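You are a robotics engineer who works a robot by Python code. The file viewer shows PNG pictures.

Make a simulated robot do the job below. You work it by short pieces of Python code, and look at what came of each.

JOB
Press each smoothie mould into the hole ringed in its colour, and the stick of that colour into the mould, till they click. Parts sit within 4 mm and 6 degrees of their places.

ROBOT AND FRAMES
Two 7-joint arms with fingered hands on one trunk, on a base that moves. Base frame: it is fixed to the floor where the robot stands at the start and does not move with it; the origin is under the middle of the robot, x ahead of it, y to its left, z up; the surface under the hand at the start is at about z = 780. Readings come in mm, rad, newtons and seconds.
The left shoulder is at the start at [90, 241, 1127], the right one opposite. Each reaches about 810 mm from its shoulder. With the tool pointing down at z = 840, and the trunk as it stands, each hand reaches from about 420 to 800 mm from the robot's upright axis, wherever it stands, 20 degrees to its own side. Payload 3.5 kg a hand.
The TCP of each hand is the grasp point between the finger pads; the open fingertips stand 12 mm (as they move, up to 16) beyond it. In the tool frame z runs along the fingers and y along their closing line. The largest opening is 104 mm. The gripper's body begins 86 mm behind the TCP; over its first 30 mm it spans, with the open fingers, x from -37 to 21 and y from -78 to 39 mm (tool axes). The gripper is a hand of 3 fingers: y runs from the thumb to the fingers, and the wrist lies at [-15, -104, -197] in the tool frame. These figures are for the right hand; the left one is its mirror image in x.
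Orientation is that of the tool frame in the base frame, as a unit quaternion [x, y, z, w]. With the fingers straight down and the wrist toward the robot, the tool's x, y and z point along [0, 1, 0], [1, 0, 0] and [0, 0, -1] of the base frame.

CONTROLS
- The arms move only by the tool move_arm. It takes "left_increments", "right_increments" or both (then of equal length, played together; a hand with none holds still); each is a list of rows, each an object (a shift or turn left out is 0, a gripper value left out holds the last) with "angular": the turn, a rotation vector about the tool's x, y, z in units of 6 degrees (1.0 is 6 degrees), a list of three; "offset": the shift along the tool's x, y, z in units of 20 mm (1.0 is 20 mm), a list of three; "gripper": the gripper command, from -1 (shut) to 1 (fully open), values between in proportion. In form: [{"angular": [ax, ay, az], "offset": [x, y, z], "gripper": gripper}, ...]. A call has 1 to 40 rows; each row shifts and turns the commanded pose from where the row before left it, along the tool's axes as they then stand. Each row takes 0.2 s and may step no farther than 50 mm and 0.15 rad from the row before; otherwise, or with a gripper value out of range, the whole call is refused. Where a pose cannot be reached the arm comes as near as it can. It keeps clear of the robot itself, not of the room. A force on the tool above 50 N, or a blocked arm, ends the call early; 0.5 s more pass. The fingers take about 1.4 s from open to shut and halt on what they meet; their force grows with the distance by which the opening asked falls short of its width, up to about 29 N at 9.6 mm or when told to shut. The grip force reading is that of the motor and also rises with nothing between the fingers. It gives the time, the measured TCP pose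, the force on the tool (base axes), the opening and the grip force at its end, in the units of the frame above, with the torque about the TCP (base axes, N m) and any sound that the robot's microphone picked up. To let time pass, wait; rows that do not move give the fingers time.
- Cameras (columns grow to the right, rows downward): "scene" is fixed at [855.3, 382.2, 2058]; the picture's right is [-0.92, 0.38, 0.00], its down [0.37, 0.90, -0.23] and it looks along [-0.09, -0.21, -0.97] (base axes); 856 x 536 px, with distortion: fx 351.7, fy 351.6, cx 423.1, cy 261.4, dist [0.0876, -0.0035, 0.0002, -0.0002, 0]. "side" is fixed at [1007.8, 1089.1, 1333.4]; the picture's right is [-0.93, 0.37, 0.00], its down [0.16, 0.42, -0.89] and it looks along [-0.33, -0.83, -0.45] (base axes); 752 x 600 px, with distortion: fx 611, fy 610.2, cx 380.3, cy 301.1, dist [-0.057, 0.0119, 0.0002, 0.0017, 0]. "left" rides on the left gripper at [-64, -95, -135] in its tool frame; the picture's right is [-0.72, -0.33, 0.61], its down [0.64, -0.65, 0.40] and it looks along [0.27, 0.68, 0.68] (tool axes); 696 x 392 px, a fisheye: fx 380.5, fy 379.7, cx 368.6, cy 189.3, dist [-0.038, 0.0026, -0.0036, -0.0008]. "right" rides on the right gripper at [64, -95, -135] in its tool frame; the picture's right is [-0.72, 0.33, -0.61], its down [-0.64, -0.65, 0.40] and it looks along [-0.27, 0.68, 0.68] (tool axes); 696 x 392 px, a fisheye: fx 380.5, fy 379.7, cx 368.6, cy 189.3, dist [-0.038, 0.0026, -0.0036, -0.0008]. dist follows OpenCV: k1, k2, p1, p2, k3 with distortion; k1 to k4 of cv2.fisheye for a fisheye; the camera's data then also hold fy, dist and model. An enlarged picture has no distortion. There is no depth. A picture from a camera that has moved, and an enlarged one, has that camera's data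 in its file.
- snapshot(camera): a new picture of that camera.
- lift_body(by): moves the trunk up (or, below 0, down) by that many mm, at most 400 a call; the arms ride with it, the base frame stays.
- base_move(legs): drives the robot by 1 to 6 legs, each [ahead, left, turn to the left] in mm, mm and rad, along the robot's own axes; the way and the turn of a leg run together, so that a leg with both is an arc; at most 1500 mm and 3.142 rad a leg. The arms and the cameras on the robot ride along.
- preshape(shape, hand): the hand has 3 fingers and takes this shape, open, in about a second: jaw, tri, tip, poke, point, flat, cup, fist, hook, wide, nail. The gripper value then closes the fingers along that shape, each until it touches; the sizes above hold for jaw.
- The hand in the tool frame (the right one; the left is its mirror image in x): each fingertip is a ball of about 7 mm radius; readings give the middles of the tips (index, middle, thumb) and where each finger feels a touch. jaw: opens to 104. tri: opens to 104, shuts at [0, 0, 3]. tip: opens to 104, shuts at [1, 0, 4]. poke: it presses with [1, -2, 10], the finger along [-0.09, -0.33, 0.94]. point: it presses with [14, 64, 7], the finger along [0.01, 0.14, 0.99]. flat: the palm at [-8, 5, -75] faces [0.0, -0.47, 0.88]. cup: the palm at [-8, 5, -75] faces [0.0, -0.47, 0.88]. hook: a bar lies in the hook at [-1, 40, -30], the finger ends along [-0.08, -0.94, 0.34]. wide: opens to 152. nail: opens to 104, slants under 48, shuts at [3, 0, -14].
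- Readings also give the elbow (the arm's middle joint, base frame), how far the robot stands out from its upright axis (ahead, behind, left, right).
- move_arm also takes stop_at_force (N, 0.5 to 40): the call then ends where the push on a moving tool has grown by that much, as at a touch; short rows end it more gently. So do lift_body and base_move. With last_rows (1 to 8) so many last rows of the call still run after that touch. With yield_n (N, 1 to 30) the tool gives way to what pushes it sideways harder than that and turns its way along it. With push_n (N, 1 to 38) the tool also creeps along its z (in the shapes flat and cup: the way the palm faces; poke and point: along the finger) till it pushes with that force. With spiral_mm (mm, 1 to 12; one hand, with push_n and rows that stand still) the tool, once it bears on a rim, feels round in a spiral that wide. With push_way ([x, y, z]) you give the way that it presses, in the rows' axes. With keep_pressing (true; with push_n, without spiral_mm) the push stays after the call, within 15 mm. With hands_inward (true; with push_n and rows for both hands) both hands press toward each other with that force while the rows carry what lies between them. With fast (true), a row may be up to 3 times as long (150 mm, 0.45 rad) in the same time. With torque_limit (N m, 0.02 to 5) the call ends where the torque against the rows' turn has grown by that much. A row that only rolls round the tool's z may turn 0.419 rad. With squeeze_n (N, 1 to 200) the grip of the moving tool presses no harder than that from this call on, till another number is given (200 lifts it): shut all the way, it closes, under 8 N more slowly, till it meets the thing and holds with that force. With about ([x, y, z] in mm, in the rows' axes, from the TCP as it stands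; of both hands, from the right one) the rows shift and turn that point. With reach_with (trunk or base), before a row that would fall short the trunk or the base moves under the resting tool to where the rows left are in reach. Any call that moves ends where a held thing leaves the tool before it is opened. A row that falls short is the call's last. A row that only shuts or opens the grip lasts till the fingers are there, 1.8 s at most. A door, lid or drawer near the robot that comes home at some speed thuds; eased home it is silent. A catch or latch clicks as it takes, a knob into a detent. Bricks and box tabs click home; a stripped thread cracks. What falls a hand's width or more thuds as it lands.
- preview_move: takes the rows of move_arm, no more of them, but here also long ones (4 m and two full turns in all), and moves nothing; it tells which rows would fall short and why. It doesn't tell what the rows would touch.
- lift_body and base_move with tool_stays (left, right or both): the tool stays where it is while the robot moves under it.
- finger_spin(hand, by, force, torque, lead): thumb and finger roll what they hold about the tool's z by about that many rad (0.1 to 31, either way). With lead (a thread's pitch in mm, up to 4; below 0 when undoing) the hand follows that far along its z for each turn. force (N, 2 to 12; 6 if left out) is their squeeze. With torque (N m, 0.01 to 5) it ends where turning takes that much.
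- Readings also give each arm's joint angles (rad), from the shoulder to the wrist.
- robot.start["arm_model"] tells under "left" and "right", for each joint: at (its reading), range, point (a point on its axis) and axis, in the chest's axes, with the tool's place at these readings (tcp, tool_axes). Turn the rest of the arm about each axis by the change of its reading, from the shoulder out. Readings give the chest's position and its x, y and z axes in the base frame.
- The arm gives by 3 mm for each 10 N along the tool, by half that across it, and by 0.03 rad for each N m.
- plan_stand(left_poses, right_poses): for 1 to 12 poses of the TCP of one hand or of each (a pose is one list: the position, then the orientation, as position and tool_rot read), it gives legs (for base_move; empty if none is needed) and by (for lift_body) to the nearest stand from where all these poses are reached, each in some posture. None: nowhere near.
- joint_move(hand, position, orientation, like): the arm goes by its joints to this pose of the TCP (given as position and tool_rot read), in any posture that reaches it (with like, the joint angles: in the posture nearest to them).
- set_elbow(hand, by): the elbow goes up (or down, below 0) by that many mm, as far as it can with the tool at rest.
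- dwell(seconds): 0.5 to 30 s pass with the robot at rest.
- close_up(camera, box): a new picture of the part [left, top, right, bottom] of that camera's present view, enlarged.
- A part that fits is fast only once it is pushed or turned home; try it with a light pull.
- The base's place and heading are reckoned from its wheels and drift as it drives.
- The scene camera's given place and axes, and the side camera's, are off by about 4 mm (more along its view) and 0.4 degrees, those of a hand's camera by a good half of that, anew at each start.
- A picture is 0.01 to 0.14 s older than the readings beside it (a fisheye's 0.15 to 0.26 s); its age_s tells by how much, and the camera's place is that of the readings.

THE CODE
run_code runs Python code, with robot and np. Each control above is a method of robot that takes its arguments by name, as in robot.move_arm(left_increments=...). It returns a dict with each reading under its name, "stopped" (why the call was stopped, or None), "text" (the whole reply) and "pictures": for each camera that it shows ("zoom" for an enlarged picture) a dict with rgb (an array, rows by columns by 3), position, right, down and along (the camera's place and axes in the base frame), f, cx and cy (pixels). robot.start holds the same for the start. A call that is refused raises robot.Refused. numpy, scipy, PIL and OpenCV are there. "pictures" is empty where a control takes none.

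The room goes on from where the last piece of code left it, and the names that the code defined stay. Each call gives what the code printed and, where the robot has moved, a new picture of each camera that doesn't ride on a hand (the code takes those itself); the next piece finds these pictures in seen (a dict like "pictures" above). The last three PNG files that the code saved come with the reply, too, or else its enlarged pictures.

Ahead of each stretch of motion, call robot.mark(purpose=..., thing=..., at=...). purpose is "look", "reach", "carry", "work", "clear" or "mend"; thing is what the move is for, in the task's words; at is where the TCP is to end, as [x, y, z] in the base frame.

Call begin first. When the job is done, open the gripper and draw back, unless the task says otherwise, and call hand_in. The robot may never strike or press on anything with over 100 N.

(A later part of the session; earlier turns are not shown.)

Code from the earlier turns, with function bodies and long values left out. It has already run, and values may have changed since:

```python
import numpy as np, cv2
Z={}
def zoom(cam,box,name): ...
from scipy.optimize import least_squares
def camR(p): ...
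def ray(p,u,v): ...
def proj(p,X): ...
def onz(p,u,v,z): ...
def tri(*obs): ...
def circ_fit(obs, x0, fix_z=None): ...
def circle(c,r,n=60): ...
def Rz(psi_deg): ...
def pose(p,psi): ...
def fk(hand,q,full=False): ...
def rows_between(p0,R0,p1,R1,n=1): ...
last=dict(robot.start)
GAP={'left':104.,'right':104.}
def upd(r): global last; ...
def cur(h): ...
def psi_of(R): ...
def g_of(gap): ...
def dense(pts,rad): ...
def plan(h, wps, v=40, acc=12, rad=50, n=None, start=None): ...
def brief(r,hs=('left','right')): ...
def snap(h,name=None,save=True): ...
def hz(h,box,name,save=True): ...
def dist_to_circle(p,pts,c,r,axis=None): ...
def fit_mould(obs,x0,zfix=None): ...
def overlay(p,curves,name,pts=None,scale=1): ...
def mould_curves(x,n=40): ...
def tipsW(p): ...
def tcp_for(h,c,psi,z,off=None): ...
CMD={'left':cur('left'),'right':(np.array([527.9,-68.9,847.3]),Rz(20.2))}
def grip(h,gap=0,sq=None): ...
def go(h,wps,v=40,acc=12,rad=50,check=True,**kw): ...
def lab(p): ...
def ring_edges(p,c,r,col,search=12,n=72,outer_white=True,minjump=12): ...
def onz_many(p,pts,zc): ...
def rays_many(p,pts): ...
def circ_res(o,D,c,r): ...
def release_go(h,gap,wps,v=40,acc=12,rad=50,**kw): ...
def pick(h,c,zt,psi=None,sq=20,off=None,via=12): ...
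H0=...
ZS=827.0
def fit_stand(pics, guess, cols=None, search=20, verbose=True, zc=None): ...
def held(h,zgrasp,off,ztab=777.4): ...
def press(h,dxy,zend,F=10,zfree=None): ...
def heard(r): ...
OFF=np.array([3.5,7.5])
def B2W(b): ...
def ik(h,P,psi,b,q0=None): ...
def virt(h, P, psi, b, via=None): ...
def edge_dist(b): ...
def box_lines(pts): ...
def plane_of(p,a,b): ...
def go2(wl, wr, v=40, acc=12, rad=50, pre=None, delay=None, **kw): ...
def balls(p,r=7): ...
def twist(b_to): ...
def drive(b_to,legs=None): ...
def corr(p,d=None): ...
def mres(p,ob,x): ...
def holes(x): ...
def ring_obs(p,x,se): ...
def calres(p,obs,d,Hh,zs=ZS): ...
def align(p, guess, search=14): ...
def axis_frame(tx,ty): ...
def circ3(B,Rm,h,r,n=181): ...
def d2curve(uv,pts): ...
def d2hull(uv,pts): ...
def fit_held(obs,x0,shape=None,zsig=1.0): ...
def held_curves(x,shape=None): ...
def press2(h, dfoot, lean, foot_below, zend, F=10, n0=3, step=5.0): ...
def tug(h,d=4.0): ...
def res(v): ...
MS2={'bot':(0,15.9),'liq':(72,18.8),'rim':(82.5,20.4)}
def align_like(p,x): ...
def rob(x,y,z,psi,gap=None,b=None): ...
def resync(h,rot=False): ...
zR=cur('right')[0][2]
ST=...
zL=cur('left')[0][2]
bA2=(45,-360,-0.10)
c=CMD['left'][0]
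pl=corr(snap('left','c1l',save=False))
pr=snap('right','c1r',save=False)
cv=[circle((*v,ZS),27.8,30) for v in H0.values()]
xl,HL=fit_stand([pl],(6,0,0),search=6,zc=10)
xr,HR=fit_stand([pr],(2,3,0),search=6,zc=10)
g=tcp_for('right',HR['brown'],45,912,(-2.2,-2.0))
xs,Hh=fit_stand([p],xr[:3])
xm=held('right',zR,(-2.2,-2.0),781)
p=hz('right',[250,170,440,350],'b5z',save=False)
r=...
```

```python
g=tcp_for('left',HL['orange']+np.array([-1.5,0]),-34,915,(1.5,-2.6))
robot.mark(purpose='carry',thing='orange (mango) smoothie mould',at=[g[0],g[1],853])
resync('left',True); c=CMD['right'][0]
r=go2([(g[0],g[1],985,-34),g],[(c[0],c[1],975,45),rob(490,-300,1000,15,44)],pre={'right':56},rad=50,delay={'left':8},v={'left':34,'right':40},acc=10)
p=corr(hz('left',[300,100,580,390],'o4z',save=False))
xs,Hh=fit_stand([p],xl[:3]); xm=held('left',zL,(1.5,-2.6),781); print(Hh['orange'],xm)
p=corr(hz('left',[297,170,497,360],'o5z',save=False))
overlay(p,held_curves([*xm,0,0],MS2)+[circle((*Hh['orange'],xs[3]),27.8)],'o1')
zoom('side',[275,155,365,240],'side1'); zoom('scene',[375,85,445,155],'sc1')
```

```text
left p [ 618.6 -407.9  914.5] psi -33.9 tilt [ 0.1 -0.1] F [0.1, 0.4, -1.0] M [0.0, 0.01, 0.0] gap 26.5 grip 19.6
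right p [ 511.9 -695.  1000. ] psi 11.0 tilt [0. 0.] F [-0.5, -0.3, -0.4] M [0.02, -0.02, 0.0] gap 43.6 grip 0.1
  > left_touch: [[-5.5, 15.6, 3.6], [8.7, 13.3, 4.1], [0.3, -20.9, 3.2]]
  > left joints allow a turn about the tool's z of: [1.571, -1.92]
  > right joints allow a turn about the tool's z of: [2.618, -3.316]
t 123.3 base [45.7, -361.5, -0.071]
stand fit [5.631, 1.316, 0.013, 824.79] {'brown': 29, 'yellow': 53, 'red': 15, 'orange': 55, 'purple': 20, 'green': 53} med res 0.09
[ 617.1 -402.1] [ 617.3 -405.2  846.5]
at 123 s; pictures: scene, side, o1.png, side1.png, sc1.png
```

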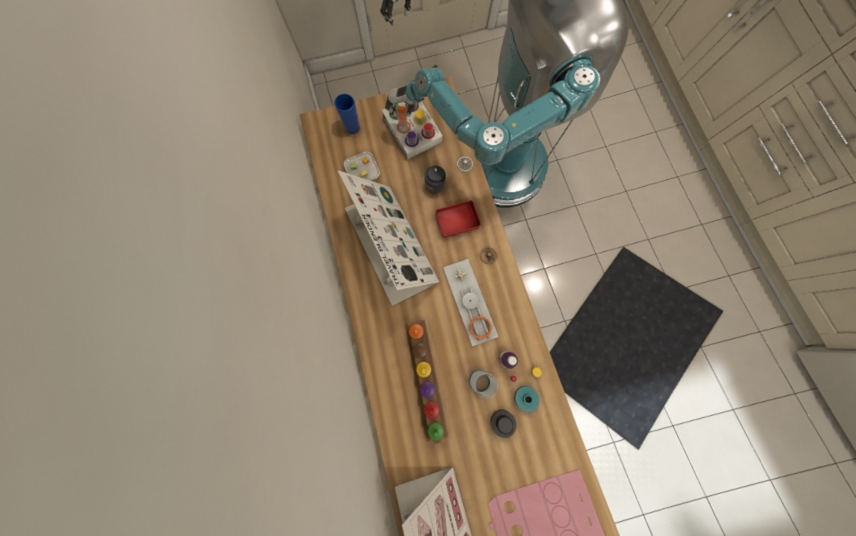

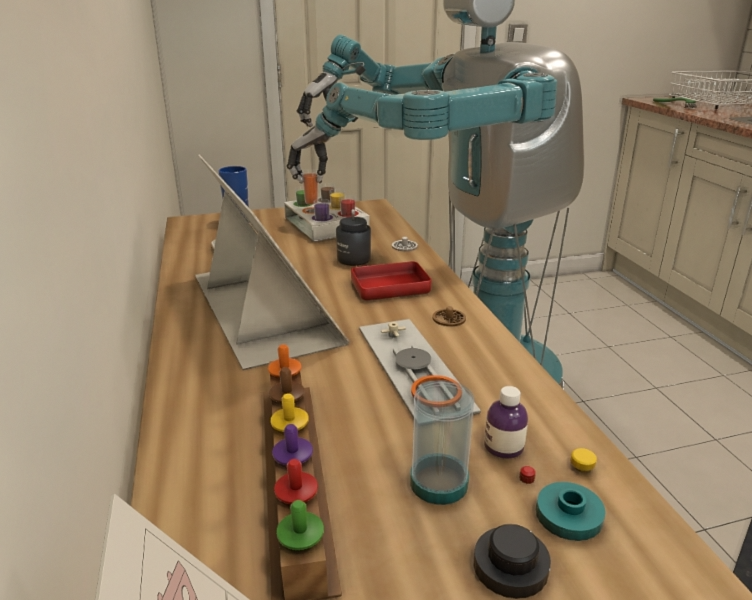

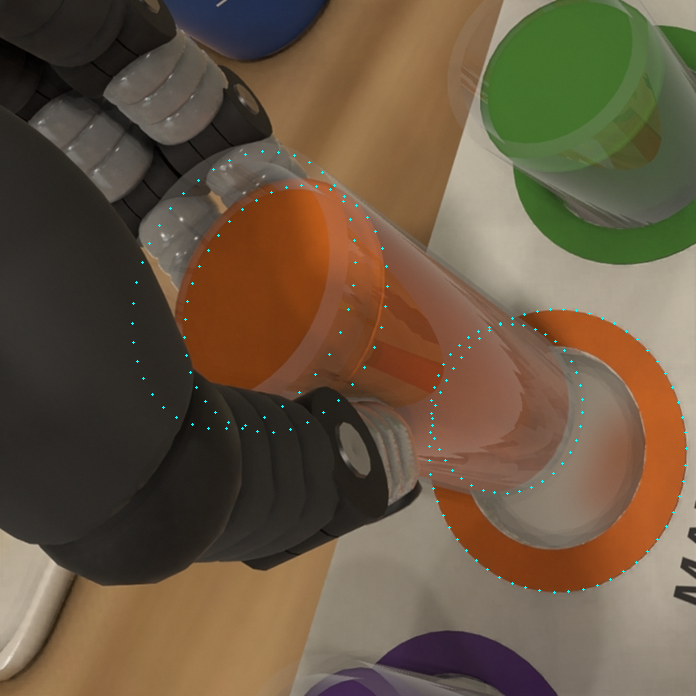

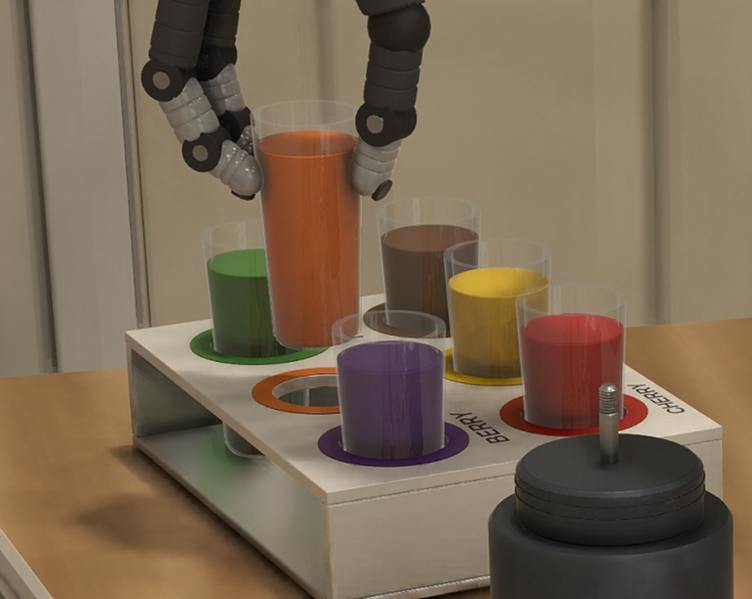

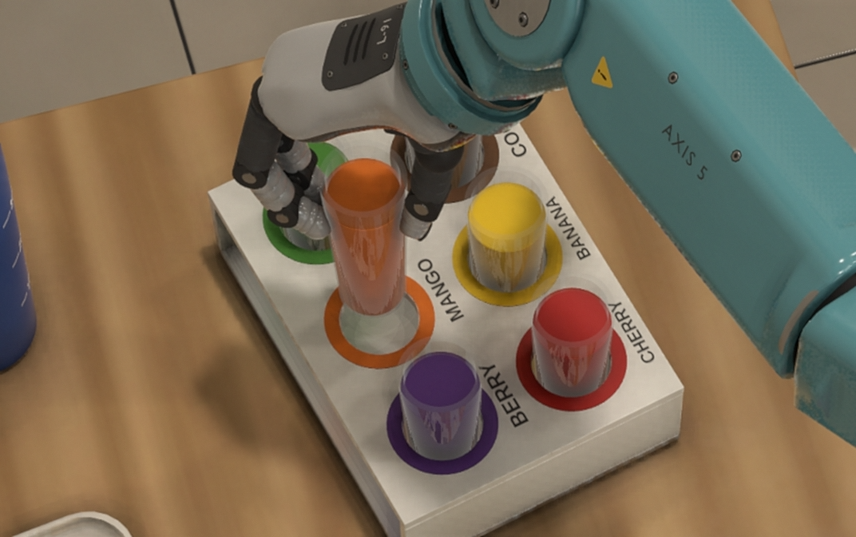

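```python
robot.mark(purpose='work',thing='orange (mango) mould into the mango hole',at=[617,-406,854])
r=press2('left',(-1.4,2.1),(0,-0.5),67,844)
if heard(r): r=tug('left',4.0)
zoom('side',[275,165,365,250],'side1')
```

```text
STOPPED: stopped in row 16 (left hand): the force on the tool changed by as much as was asked; the commanded pose now lies on the row's line, as far along as the tool got
left p [ 619.9 -406.5  854.6] psi -33.9 tilt [ 0.2 -0.7] F [0.0, 0.2, 1.8] M [0.0, 0.05, 0.0] gap 27.1 grip 20.1
  > left_touch: [[-4.1, 16.3, 2.8], [9.0, 13.1, 3.9], [-0.1, -21.6, 3.2]]
  > left joints allow a turn about the tool's z of: [1.571, -1.92]
  > heard: snap
  > stopped in row 16 (left hand): the force on the tool changed by as much as was asked; the commanded pose now lies on the row's line, as far along as the tool got
t 127.2 base [45.7, -361.5, -0.071]
left p [ 618.4 -404.   854.6] psi -33.8 tilt [-0.  -0.4] F [-0.1, 0.5, -7.6] M [0.01, -0.06, 0.01] gap 26.9 grip 20.3
  > left_mean force: [0.72, 0.83, -6.12]
  > left_touch: [[-3.6, 15.7, 3.4], [8.2, 12.6, 3.6], [0.3, -21.2, 4.0]]
  > right_mean force: [0.09, 0.08, 0.09]
  > left joints allow a turn about the tool's z of: [1.571, -1.92]
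t 128.4 base [45.7, -361.4, -0.071]
rose 0.0
at 128 s; pictures: scene, side, side1.png
```

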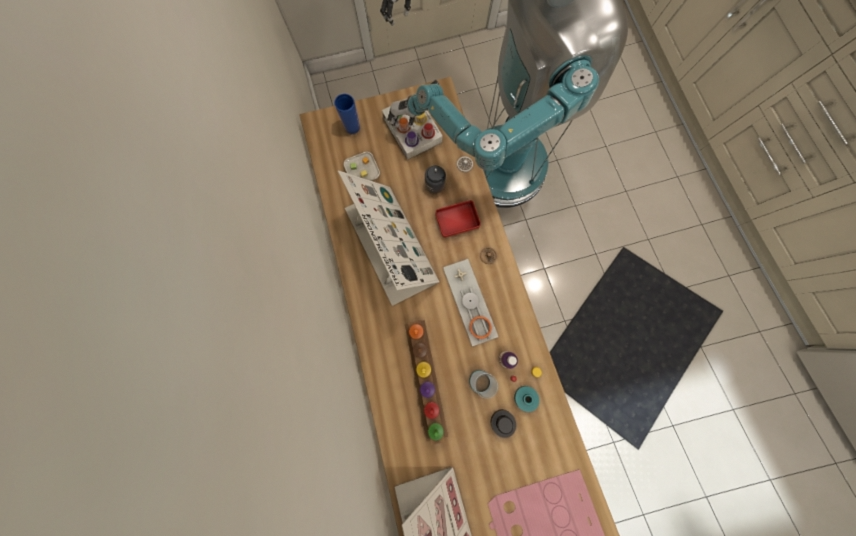

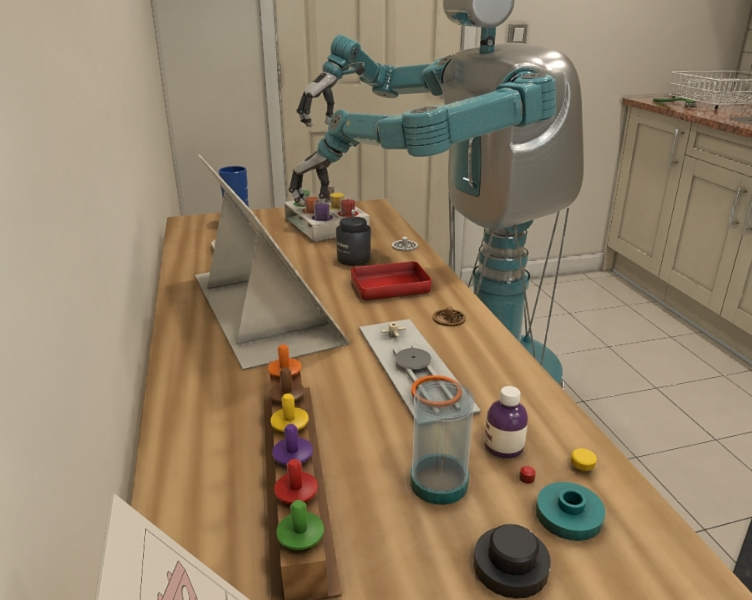

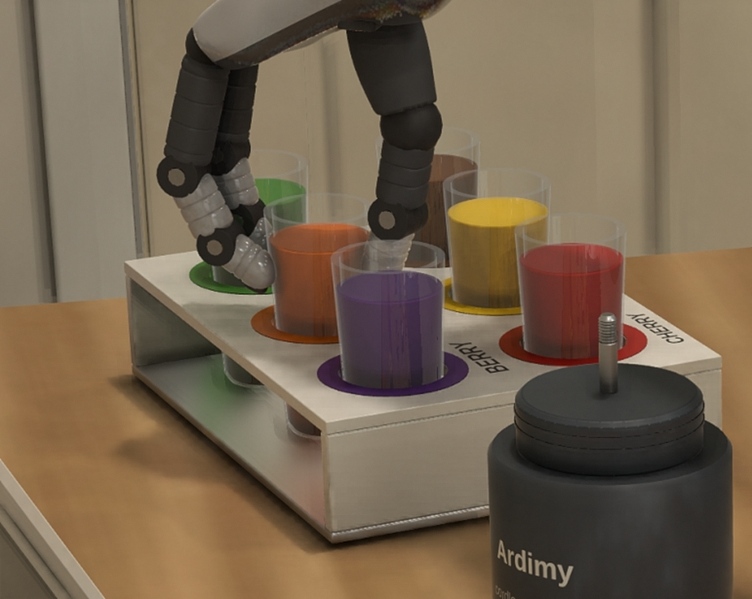

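```python
STK={k:np.array(v)+OFF for k,v in ST.items()}
bS1=(166,358,-0.108); print(edge_dist(bS1))
for h,col,ps in (('right','orange',12),('left','purple',-24)): print(ik(h,(*STK[col],866),ps,bS1),ik(h,(*STK[col],1000),ps,bS1))
c=CMD['left'][0]
robot.mark(purpose='clear',thing='orange (mango) mould',at=list(rob(500,250,1000,-15)[:3]))
r=release_go('left',56,[(c[0],c[1],975,-34),rob(500,250,1000,-15,44)],rad=55,v=42)
robot.mark(purpose='reach',thing='orange and purple sticks',at=[*STK['orange'],866])
r=drive(bS1)
pl=corr(snap('left','s1l',save=False)); pr=snap('right','s1r',save=False)
cv=[circle((*v,846),24,30) for v in STK.values()]
overlay(pl,cv,'o1',scale=2); overlay(pr,cv,'o2',scale=2)
```

```text
272.7658521923826
(0.0, [1.52, -0.21, -1.16, 0.58, 0.77, -1.02, 0.48], array([ 523.,  165., 1067.])) (0.0, [1.76, -0.22, -1.08, 0.56, 0.88, -1.23, 0.42], array([ 528.,  168., 1139.]))
(0.0, [1.38, 0.53, -0.99, 1.05, 1.04, -1.07, 0.09], array([ 554.,  690., 1037.])) (0.0, [1.61, 0.51, -0.94, 1.05, 1.09, -1.32, 0.09], array([ 569.,  685., 1101.]))
left p [ 563.1 -147.2 1000.1] psi -19.4 tilt [ 0.  -0.2] F [0.4, 0.7, -0.5] M [0.0, -0.02, 0.02] gap 45.0 grip 0.1
  > left joints allow a turn about the tool's z of: [3.316, -2.618]
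t 133.9 base [45.7, -361.5, -0.071]
left p [694.3 564.6 999.9] psi -21.0 tilt [0. 0.] F [1.0, -1.2, -0.6] M [0.02, -0.03, 0.0] gap 45.0 grip 0.2
right p [626.7  16.6 999.3] psi 9.3 tilt [0.1 0.1] F [-0.4, -0.1, -0.2] M [0.01, 0.0, -0.01] gap 43.7 grip 0.0
t 138.0 base [172.0, 363.4, -0.104]
at 138 s; pictures: scene, side, o1.png, o2.png
```

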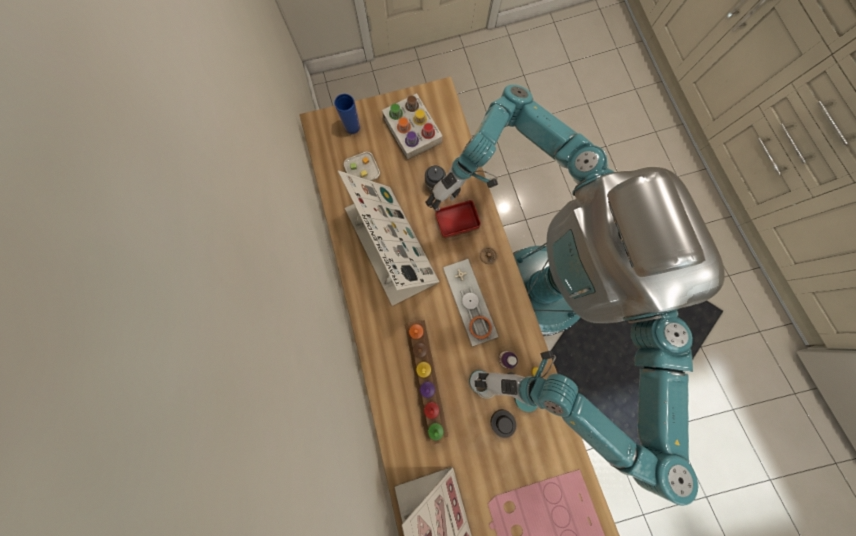

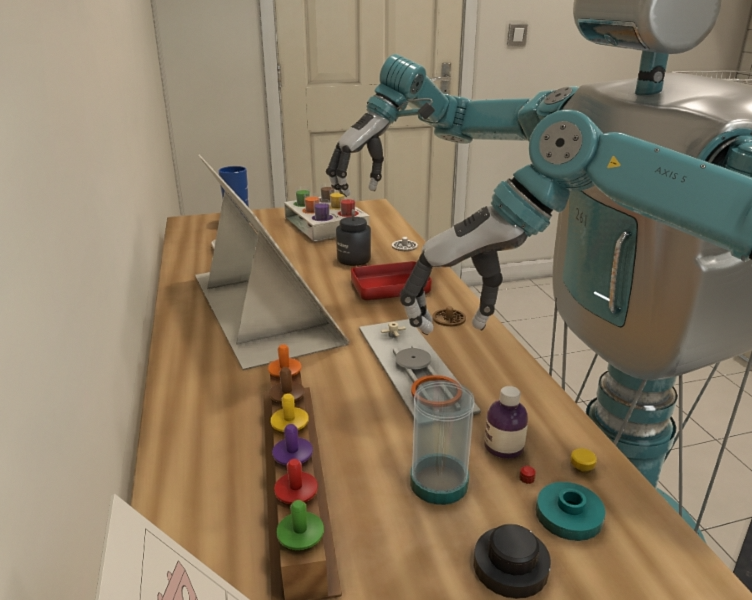

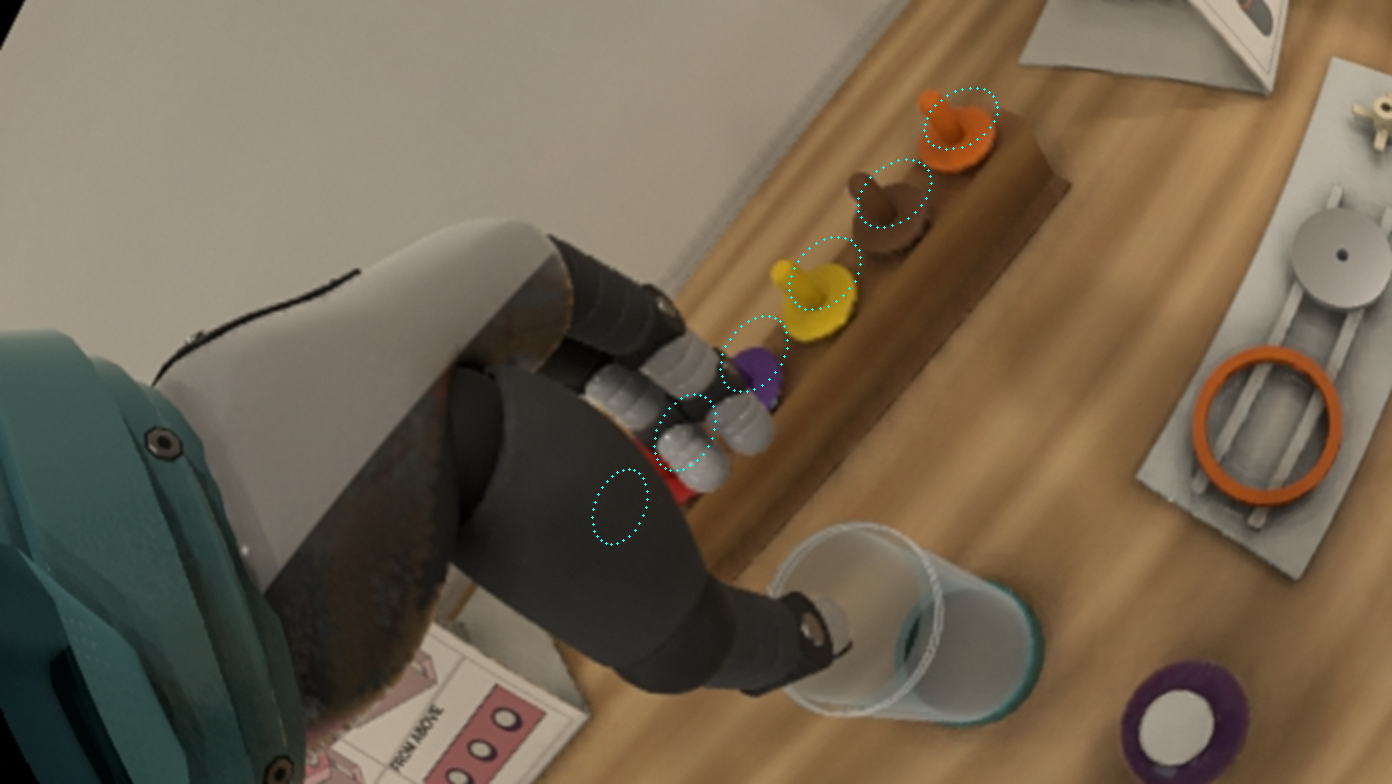

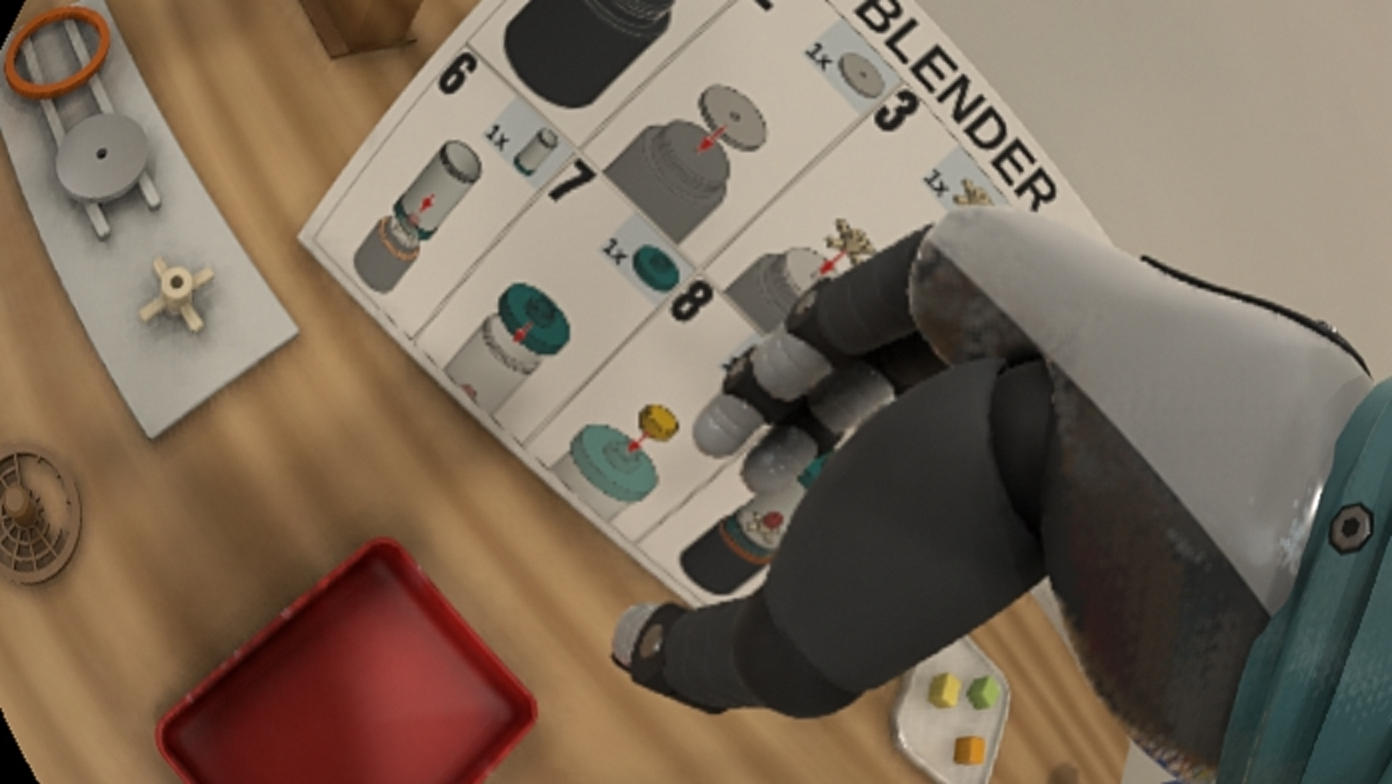

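```python
pl=corr(snap('left','s1l',save=False)); p=corr(hz('left',[370,30,520,190],'s1lz',save=False))
overlay(p,cv,'o1')
for col,uv in (('orange',(957,139)),('brown',(891,217)),('yellow',(818,302))): print(col,onz(pl,uv[0]/2-.25,uv[1]/2-.25,845),STK[col])
print('washer',onz(pl,1342/2-.25,255/2-.25,790),onz(pr,101/2-.25,154/2-.25,790),onz(Z['s_mid'],278,81,790)[:2]+OFF)
q=zoom('scene',[440,340,560,430],'sc1'); overlay(q,balls({**pl,'position':q['position']}),'o2')
```

```text
orange [857.5 357.1 845. ] [863.8 342.2]
brown [867.7 417.5 845. ] [875.9 402.7]
yellow [878.7 480.2 845. ] [887.1 463.2]
washer [638.8 320.1 790. ] [638.1 335.3 790. ] [643.2 312.8]
at 138 s; pictures: o1.png, sc1.png, o2.png
```

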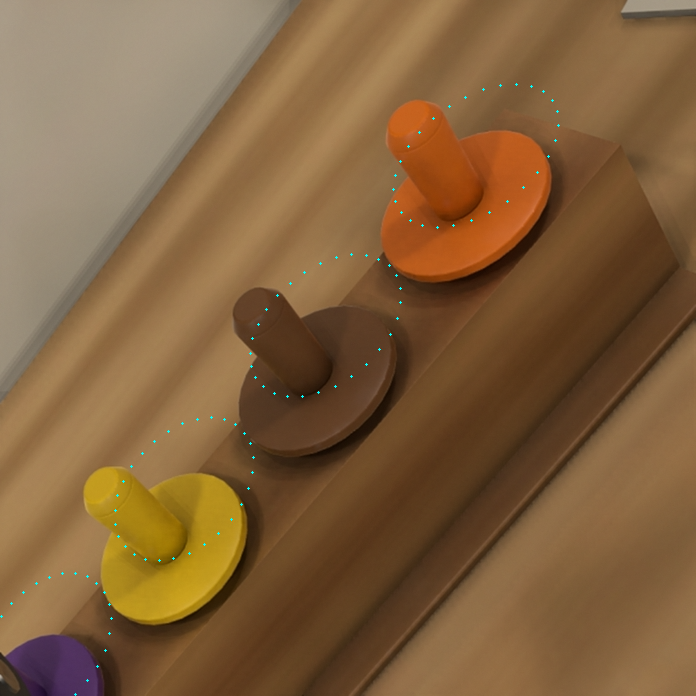

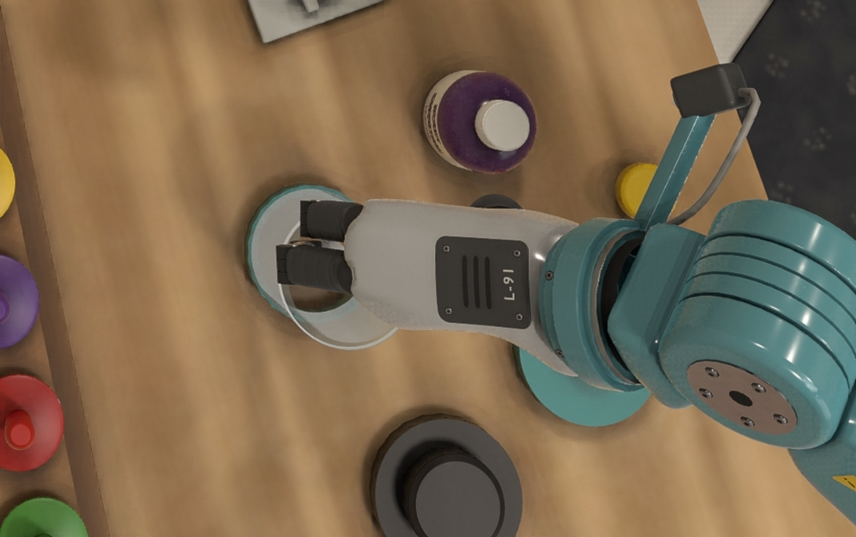

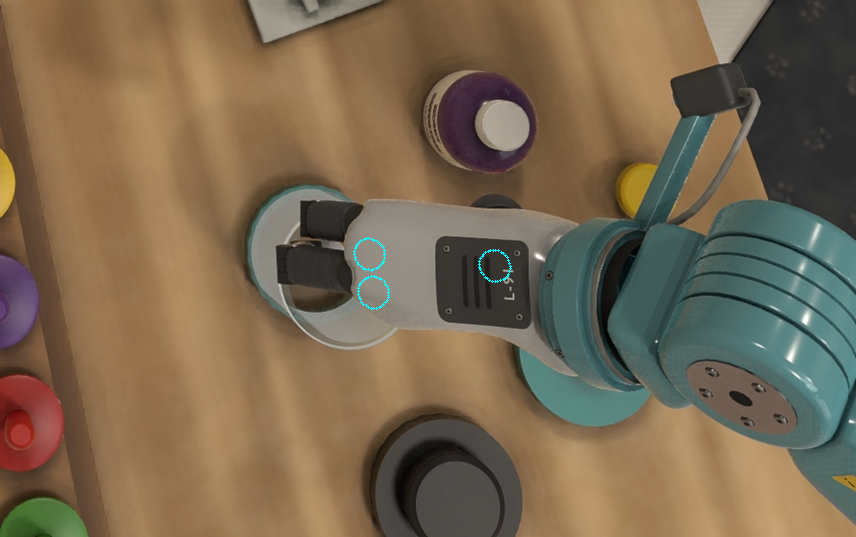

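```python
DR=np.array([-7.5,16.])
gr=tcp_for('right',STK['orange']+DR+[1,-1],12,912,(-2.3,-0.5)); gl=tcp_for('left',STK['purple']+DR+[-1.5,1.5],-22,912,(2.3,-0.5))
resync('left',True); resync('right',True)
robot.mark(purpose='reach',thing='orange and purple sticks',at=[gr[0],gr[1],866])
r=go2([(gl[0],gl[1],975,-22),gl],[(700,345,1000,12),(gr[0],gr[1],970,12),gr],rad={'left':55,'right':70},v={'left':26,'right':42},acc=11)
SS={'disc':(0,24.0),'hb':(1.0,7.0),'top':(34,4.8),'ht':(28,7.0)}
def stick_curves(x,sh=SS,n=40): return [circle((x[0],x[1],x[2]+h),r,n) for h,r in sh.values()]
pr=hz('right',[245,200,385,340],'s2r',save=False); overlay(pr,stick_curves((*(STK['orange']+DR),845)),'o1',tipsW(pr))
pl=corr(hz('left',[350,200,490,340],'s2l',save=False)); overlay(pl,stick_curves((*(STK['purple']+DR),845)),'o2',tipsW(pl))
```

```text
left p [887.8 539.  911.8] psi -22.2 tilt [0.1 0.1] F [-0.3, 0.0, 0.4] M [-0.02, -0.02, 0.0] gap 44.8 grip 0.0
right p [856.1 358.4 911.2] psi 12.0 tilt [-0.1  0.1] F [0.0, -0.2, 0.2] M [-0.03, 0.0, 0.03] gap 43.7 grip 0.0
  > left joints allow a turn about the tool's z of: [0.698, -1.571]
  > right joints allow a turn about the tool's z of: [0.524, -0.524]
t 141.8 base [172.1, 363.8, -0.104]
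at 142 s; pictures: scene, side, o1.png, o2.png
```

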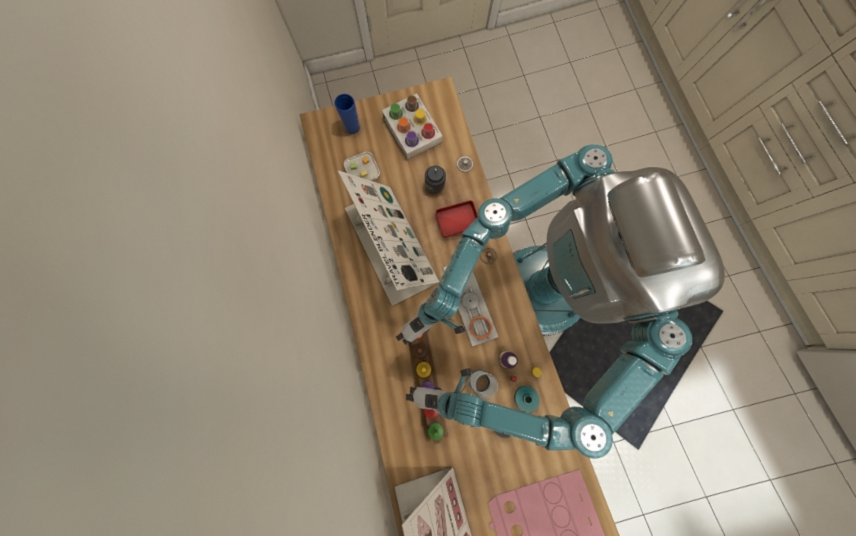

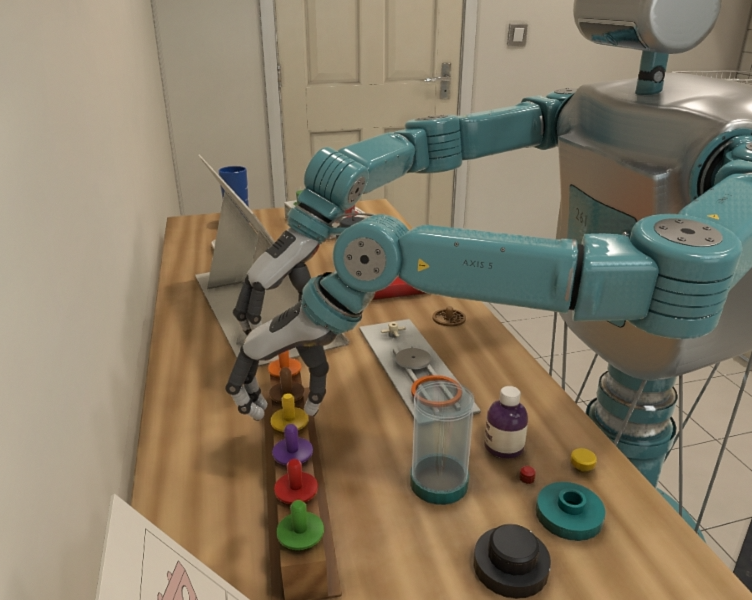

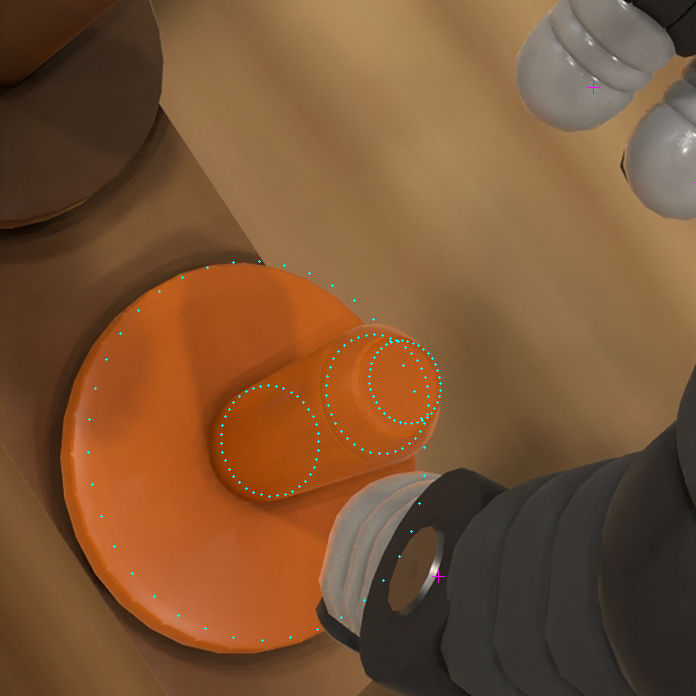

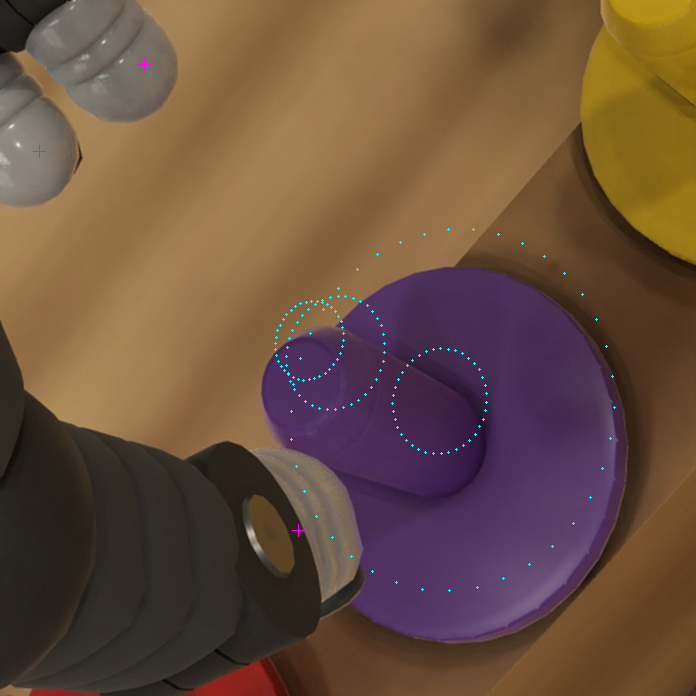

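```python
SS={'disc':(0,23.9),'low':(-2.8,23.9),'hb':(1.4,7.1),'top':(35,4.8),'ht':(29,7.1)}
def fit_axis(p,ob,x0,sh,zsig=None):
    def res(y):
        x=np.array(x0)+y-100; out=[]
        for kk,pts in ob.items(): out+=d2curve(proj(p,circle((x[0],x[1],x[2]+sh[kk][0]),sh[kk][1],181)),pts)
        if zsig: out.append((x[2]-x0[2])/zsig)
        return out
    s=least_squares(res,np.full(3,100.),diff_step=1e-3); return np.array(x0)+s.x-100,np.round(s.fun,1)
obr={'disc':[(245,262),(320,285),(355,316),(75,450),(95,365),(140,300),(105,560),(170,625),(250,646)],'low':[(62,455),(240,654),(95,570)],'hb':[(209,440),(225,482),(265,501),(222,398)],'top':[(360,380),(397,337),(438,385),(403,425)]}
obl={'disc':[(465,267),(390,285),(345,322),(540,292),(595,350),(617,440),(590,550),(520,615),(440,633)],'low':[(628,450),(450,642),(600,560)],'hb':[(487,435),(475,478),(440,497),(475,400)],'top':[(264,385),(305,335),(342,375),(300,428)]}
xr_,f=fit_axis(pr,obr,[856,358,845],SS); print(xr_,f)
xl_,f=fit_axis(pl,obl,[888,543,845],SS); print(xl_,f)
overlay(pr,stick_curves(xr_,SS),'o1',tipsW(pr)); overlay(pl,stick_curves(xl_,SS),'o2',tipsW(pl))
```

```text
[853.4 359.6 847.7] [ 0.2 -0.3 -3.1 -2.1 -4.5 -1.4 -0.9 -0.3 -1.1  1.7  4.1  2.8 -0.1 -1.6 -0.2  4.1  2.8  3.5  2.3 -0.8]
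[887.  543.6 846.5] [-0.9 -1.2 -3.  -1.8 -0.  -1.5 -0.  -3.  -3.5  0.4  2.7  3.7 -1.3  0.   0.4  1.3  4.9  7.   3.7  4.3]
at 142 s; pictures: o1.png, o2.png
```

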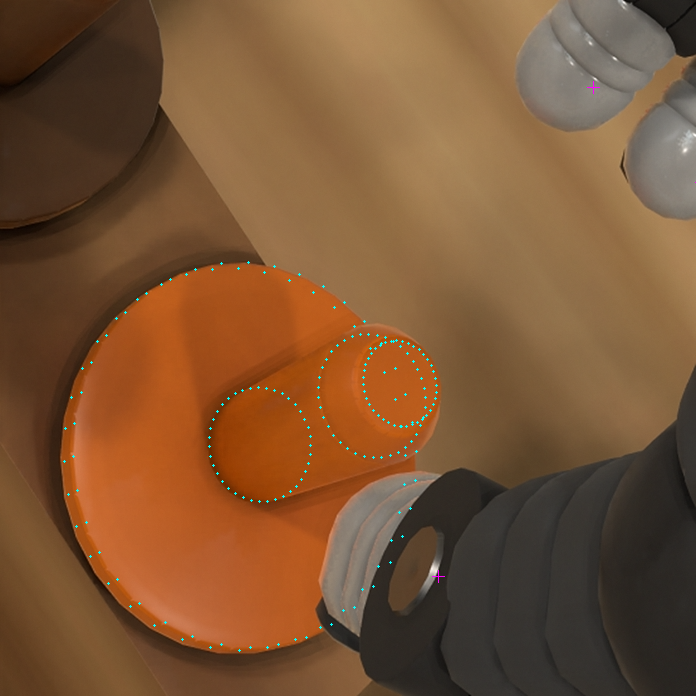

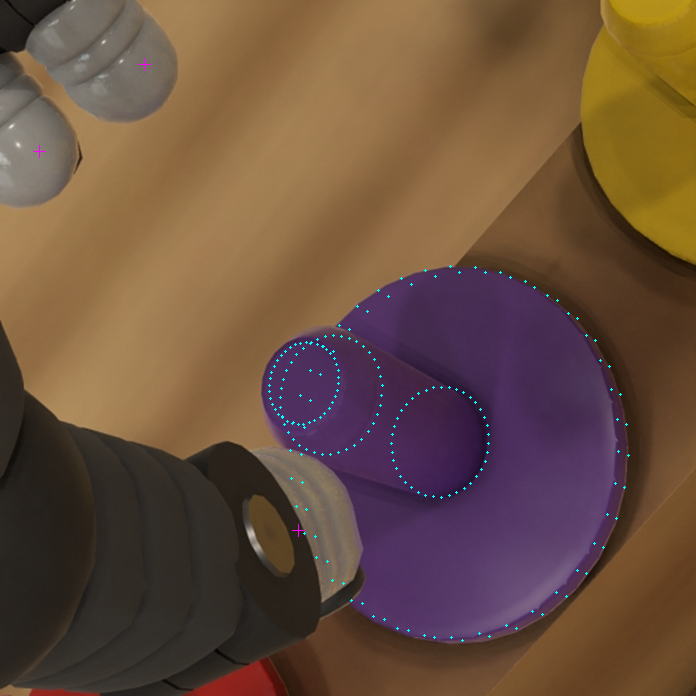

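```python
def pick2(cl,cr,zl,zr,sq=20,offl=(2.3,-0.5),offr=(-2.3,-0.5)):
    w={}
    for h,c,zt,off in (('left',cl,zl,offl),('right',cr,zr,offr)):
        resync(h,True); psi=psi_of(CMD[h][1]); g=tcp_for(h,c,psi,zt,off); w[h]=[(g[0],g[1],CMD[h][0][2]-12,psi),g]
    r=go2(w['left'],w['right'],v=20,acc=7,rad=10)
    if r['stopped'] or max(np.linalg.norm(last[h+'_wrist_force']) for h in w)>3.5: print('NOT CLOSING'); return r
    r=upd(robot.move_arm(left_increments=[{'gripper':-1}],right_increments=[{'gripper':-1}],squeeze_n=sq)); GAP['left']=GAP['right']=0; brief(r); print(last['left_fingertips'],last['right_fingertips']); return r
robot.mark(purpose='reach',thing='orange and purple sticks',at=[853,362,867])
r=pick2(xl_[:2],xr_[:2],867,867)
pr=hz('right',[275,190,415,330],'s3r',save=False); overlay(pr,stick_curves(xr_,SS),'o1',tipsW(pr))
pl=corr(hz('left',[322,190,462,330],'s3l',save=False)); overlay(pl,stick_curves(xl_,SS),'o2',tipsW(pl))
zoom('side',[220,340,370,500],'side1')
```

```text
left p [889.  540.4 866.4] psi -22.2 tilt [0.1 0.1] F [0.8, -0.4, 1.0] M [-0.01, -0.02, -0.02] gap 44.8 grip 0.1
right p [855.7 362.6 868.9] psi 12.0 tilt [-0.1  0.1] F [0.9, -0.3, 0.3] M [-0.01, -0.01, 0.02] gap 43.7 grip 0.0
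  > left joints allow a turn about the tool's z of: [0.698, -1.571]
  > right joints allow a turn about the tool's z of: [0.349, -0.524]
t 143.2 base [172.1, 363.8, -0.104]
left p [888.9 540.4 866.5] psi -22.2 tilt [0.1 0.1] F [0.4, 0.3, 0.3] M [0.0, -0.05, -0.01] gap 5.1 grip 15.8
right p [855.7 362.6 868.8] psi 12.0 tilt [-0.1  0.1] F [-0.1, 0.4, 0.4] M [0.0, -0.02, -0.01] gap 5.2 grip 13.7
  > left_mean force: [0.1, 0.02, -0.02]
  > left_touch: [[-4.4, 4.7, 4.2], [7.1, 3.2, 2.4], [-0.7, -8.7, 2.8]]
  > right_mean force: [0.18, -0.21, 0.11]
  > right_touch: [[1.5, 2.5, 2.7], [-9.0, 6.6, 4.0], [-1.4, -8.6, 2.6]]
  > left joints allow a turn about the tool's z of: [0.698, -1.571]
  > right joints allow a turn about the tool's z of: [0.349, -0.524]
t 145.5 base [172.1, 363.8, -0.104]
[[-6.4, 8.7, 4.2], [11.2, 5.8, 2.9], [0.1, -12.4, 2.8]] [[5.4, 4.5, 2.8], [-11.4, 9.5, 4.5], [0.5, -12.0, 1.7]]
at 146 s; pictures: scene, side, o1.png, o2.png, side1.png
```

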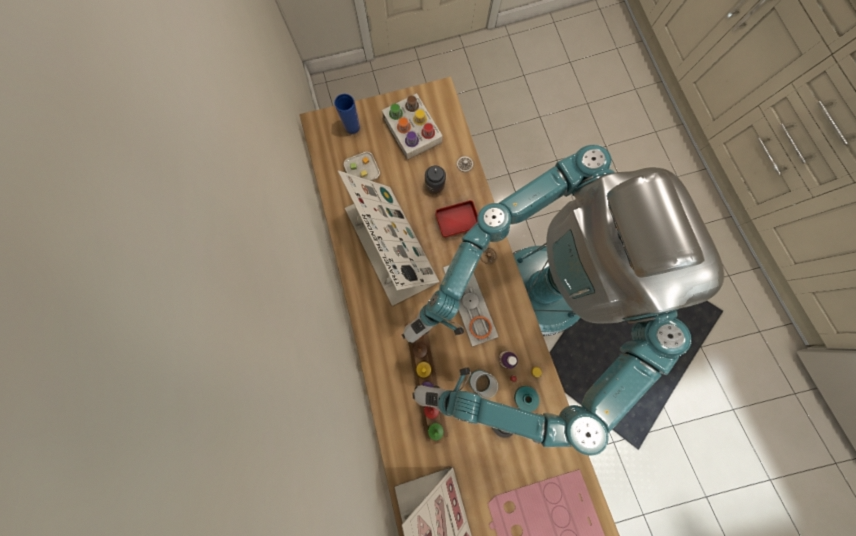

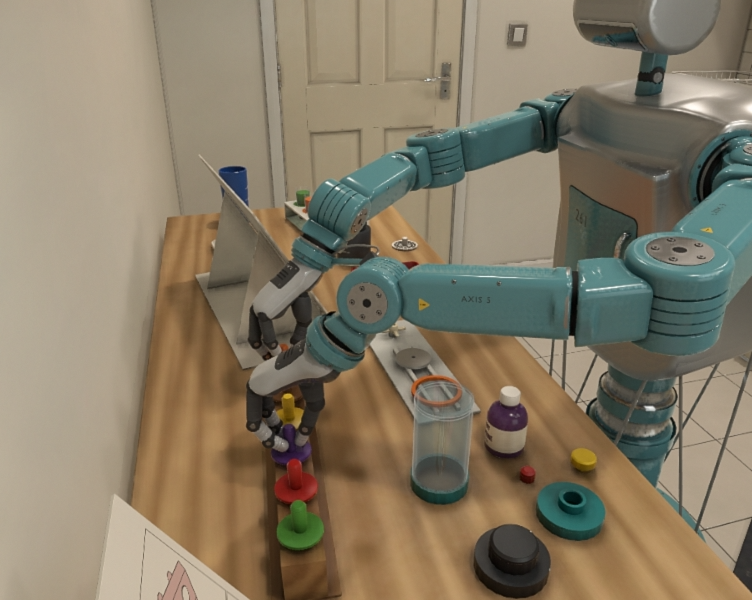

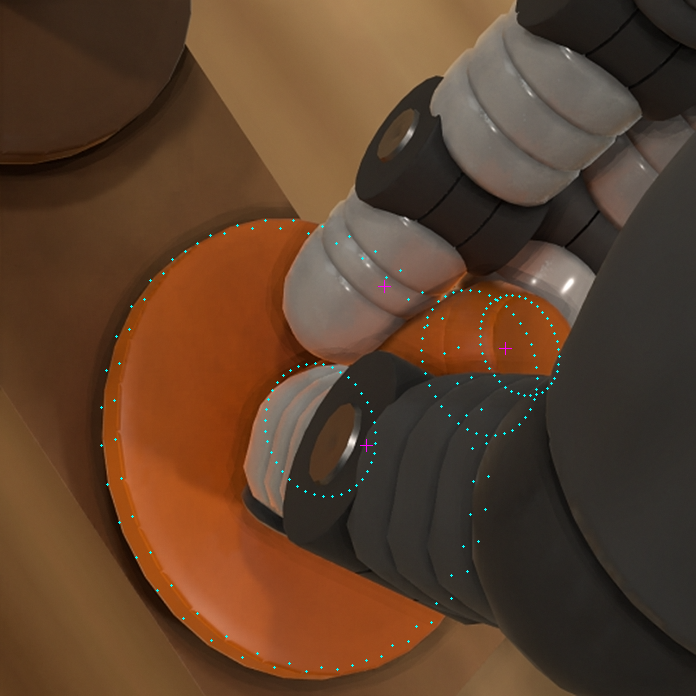

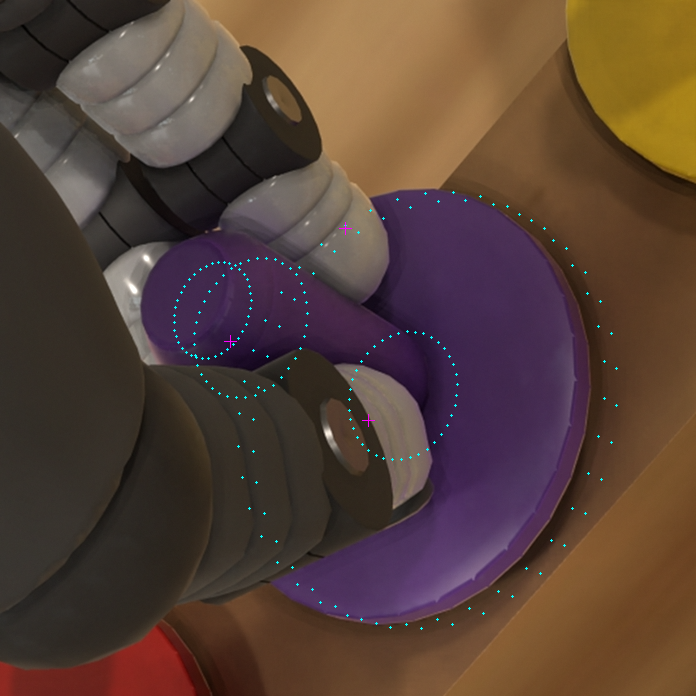

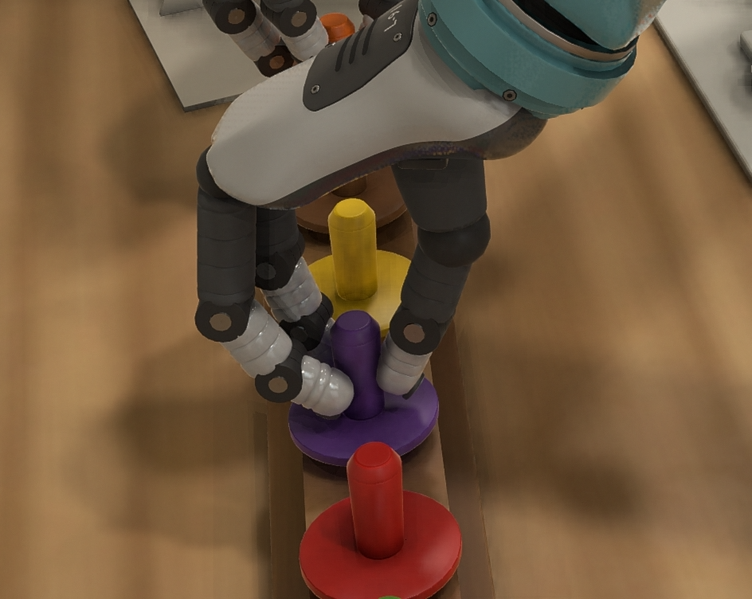

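```python
ZG={'left':cur('left')[0][2],'right':cur('right')[0][2]}
resync('left',True); resync('right',True); cl,cr=CMD['left'][0],CMD['right'][0]
robot.mark(purpose='carry',thing='orange and purple sticks',at=[*H0['orange'],890])
r=go2([(cl[0],cl[1],975,psi_of(CMD['left'][1]))],[(cr[0],cr[1],975,psi_of(CMD['right'][1]))],v=22,acc=5)
pr=hz('right',[240,190,420,360],'s4r'); pl=corr(hz('left',[317,190,497,360],'s4l'))
zoom('side',[210,260,370,470],'side1')
```

```text
left p [890.  540.8 977.3] psi -22.2 tilt [-0.1 -0.2] F [-0.1, -0.2, -0.2] M [-0.02, 0.0, 0.0] gap 4.4 grip 14.1
right p [854.6 364.7 973.6] psi 12.0 tilt [ 0.3 -0.2] F [-0.5, 0.2, -0.5] M [0.01, 0.01, 0.01] gap 4.7 grip 14.4
  > left_touch: [[-2.7, 4.9, 5.1], [7.6, 2.7, 3.3], [-0.2, -8.0, 3.1]]
  > right_touch: [[0.8, 1.9, 2.7], [-9.3, 6.3, 4.4], [-2.5, -6.8, 1.8]]
  > left joints allow a turn about the tool's z of: [0.698, -1.571]
  > right joints allow a turn about the tool's z of: [0.524, -0.524]
t 148.1 base [172.1, 363.8, -0.104]
at 148 s; pictures: scene, side, s4r.png, s4l.png, side1.png
```

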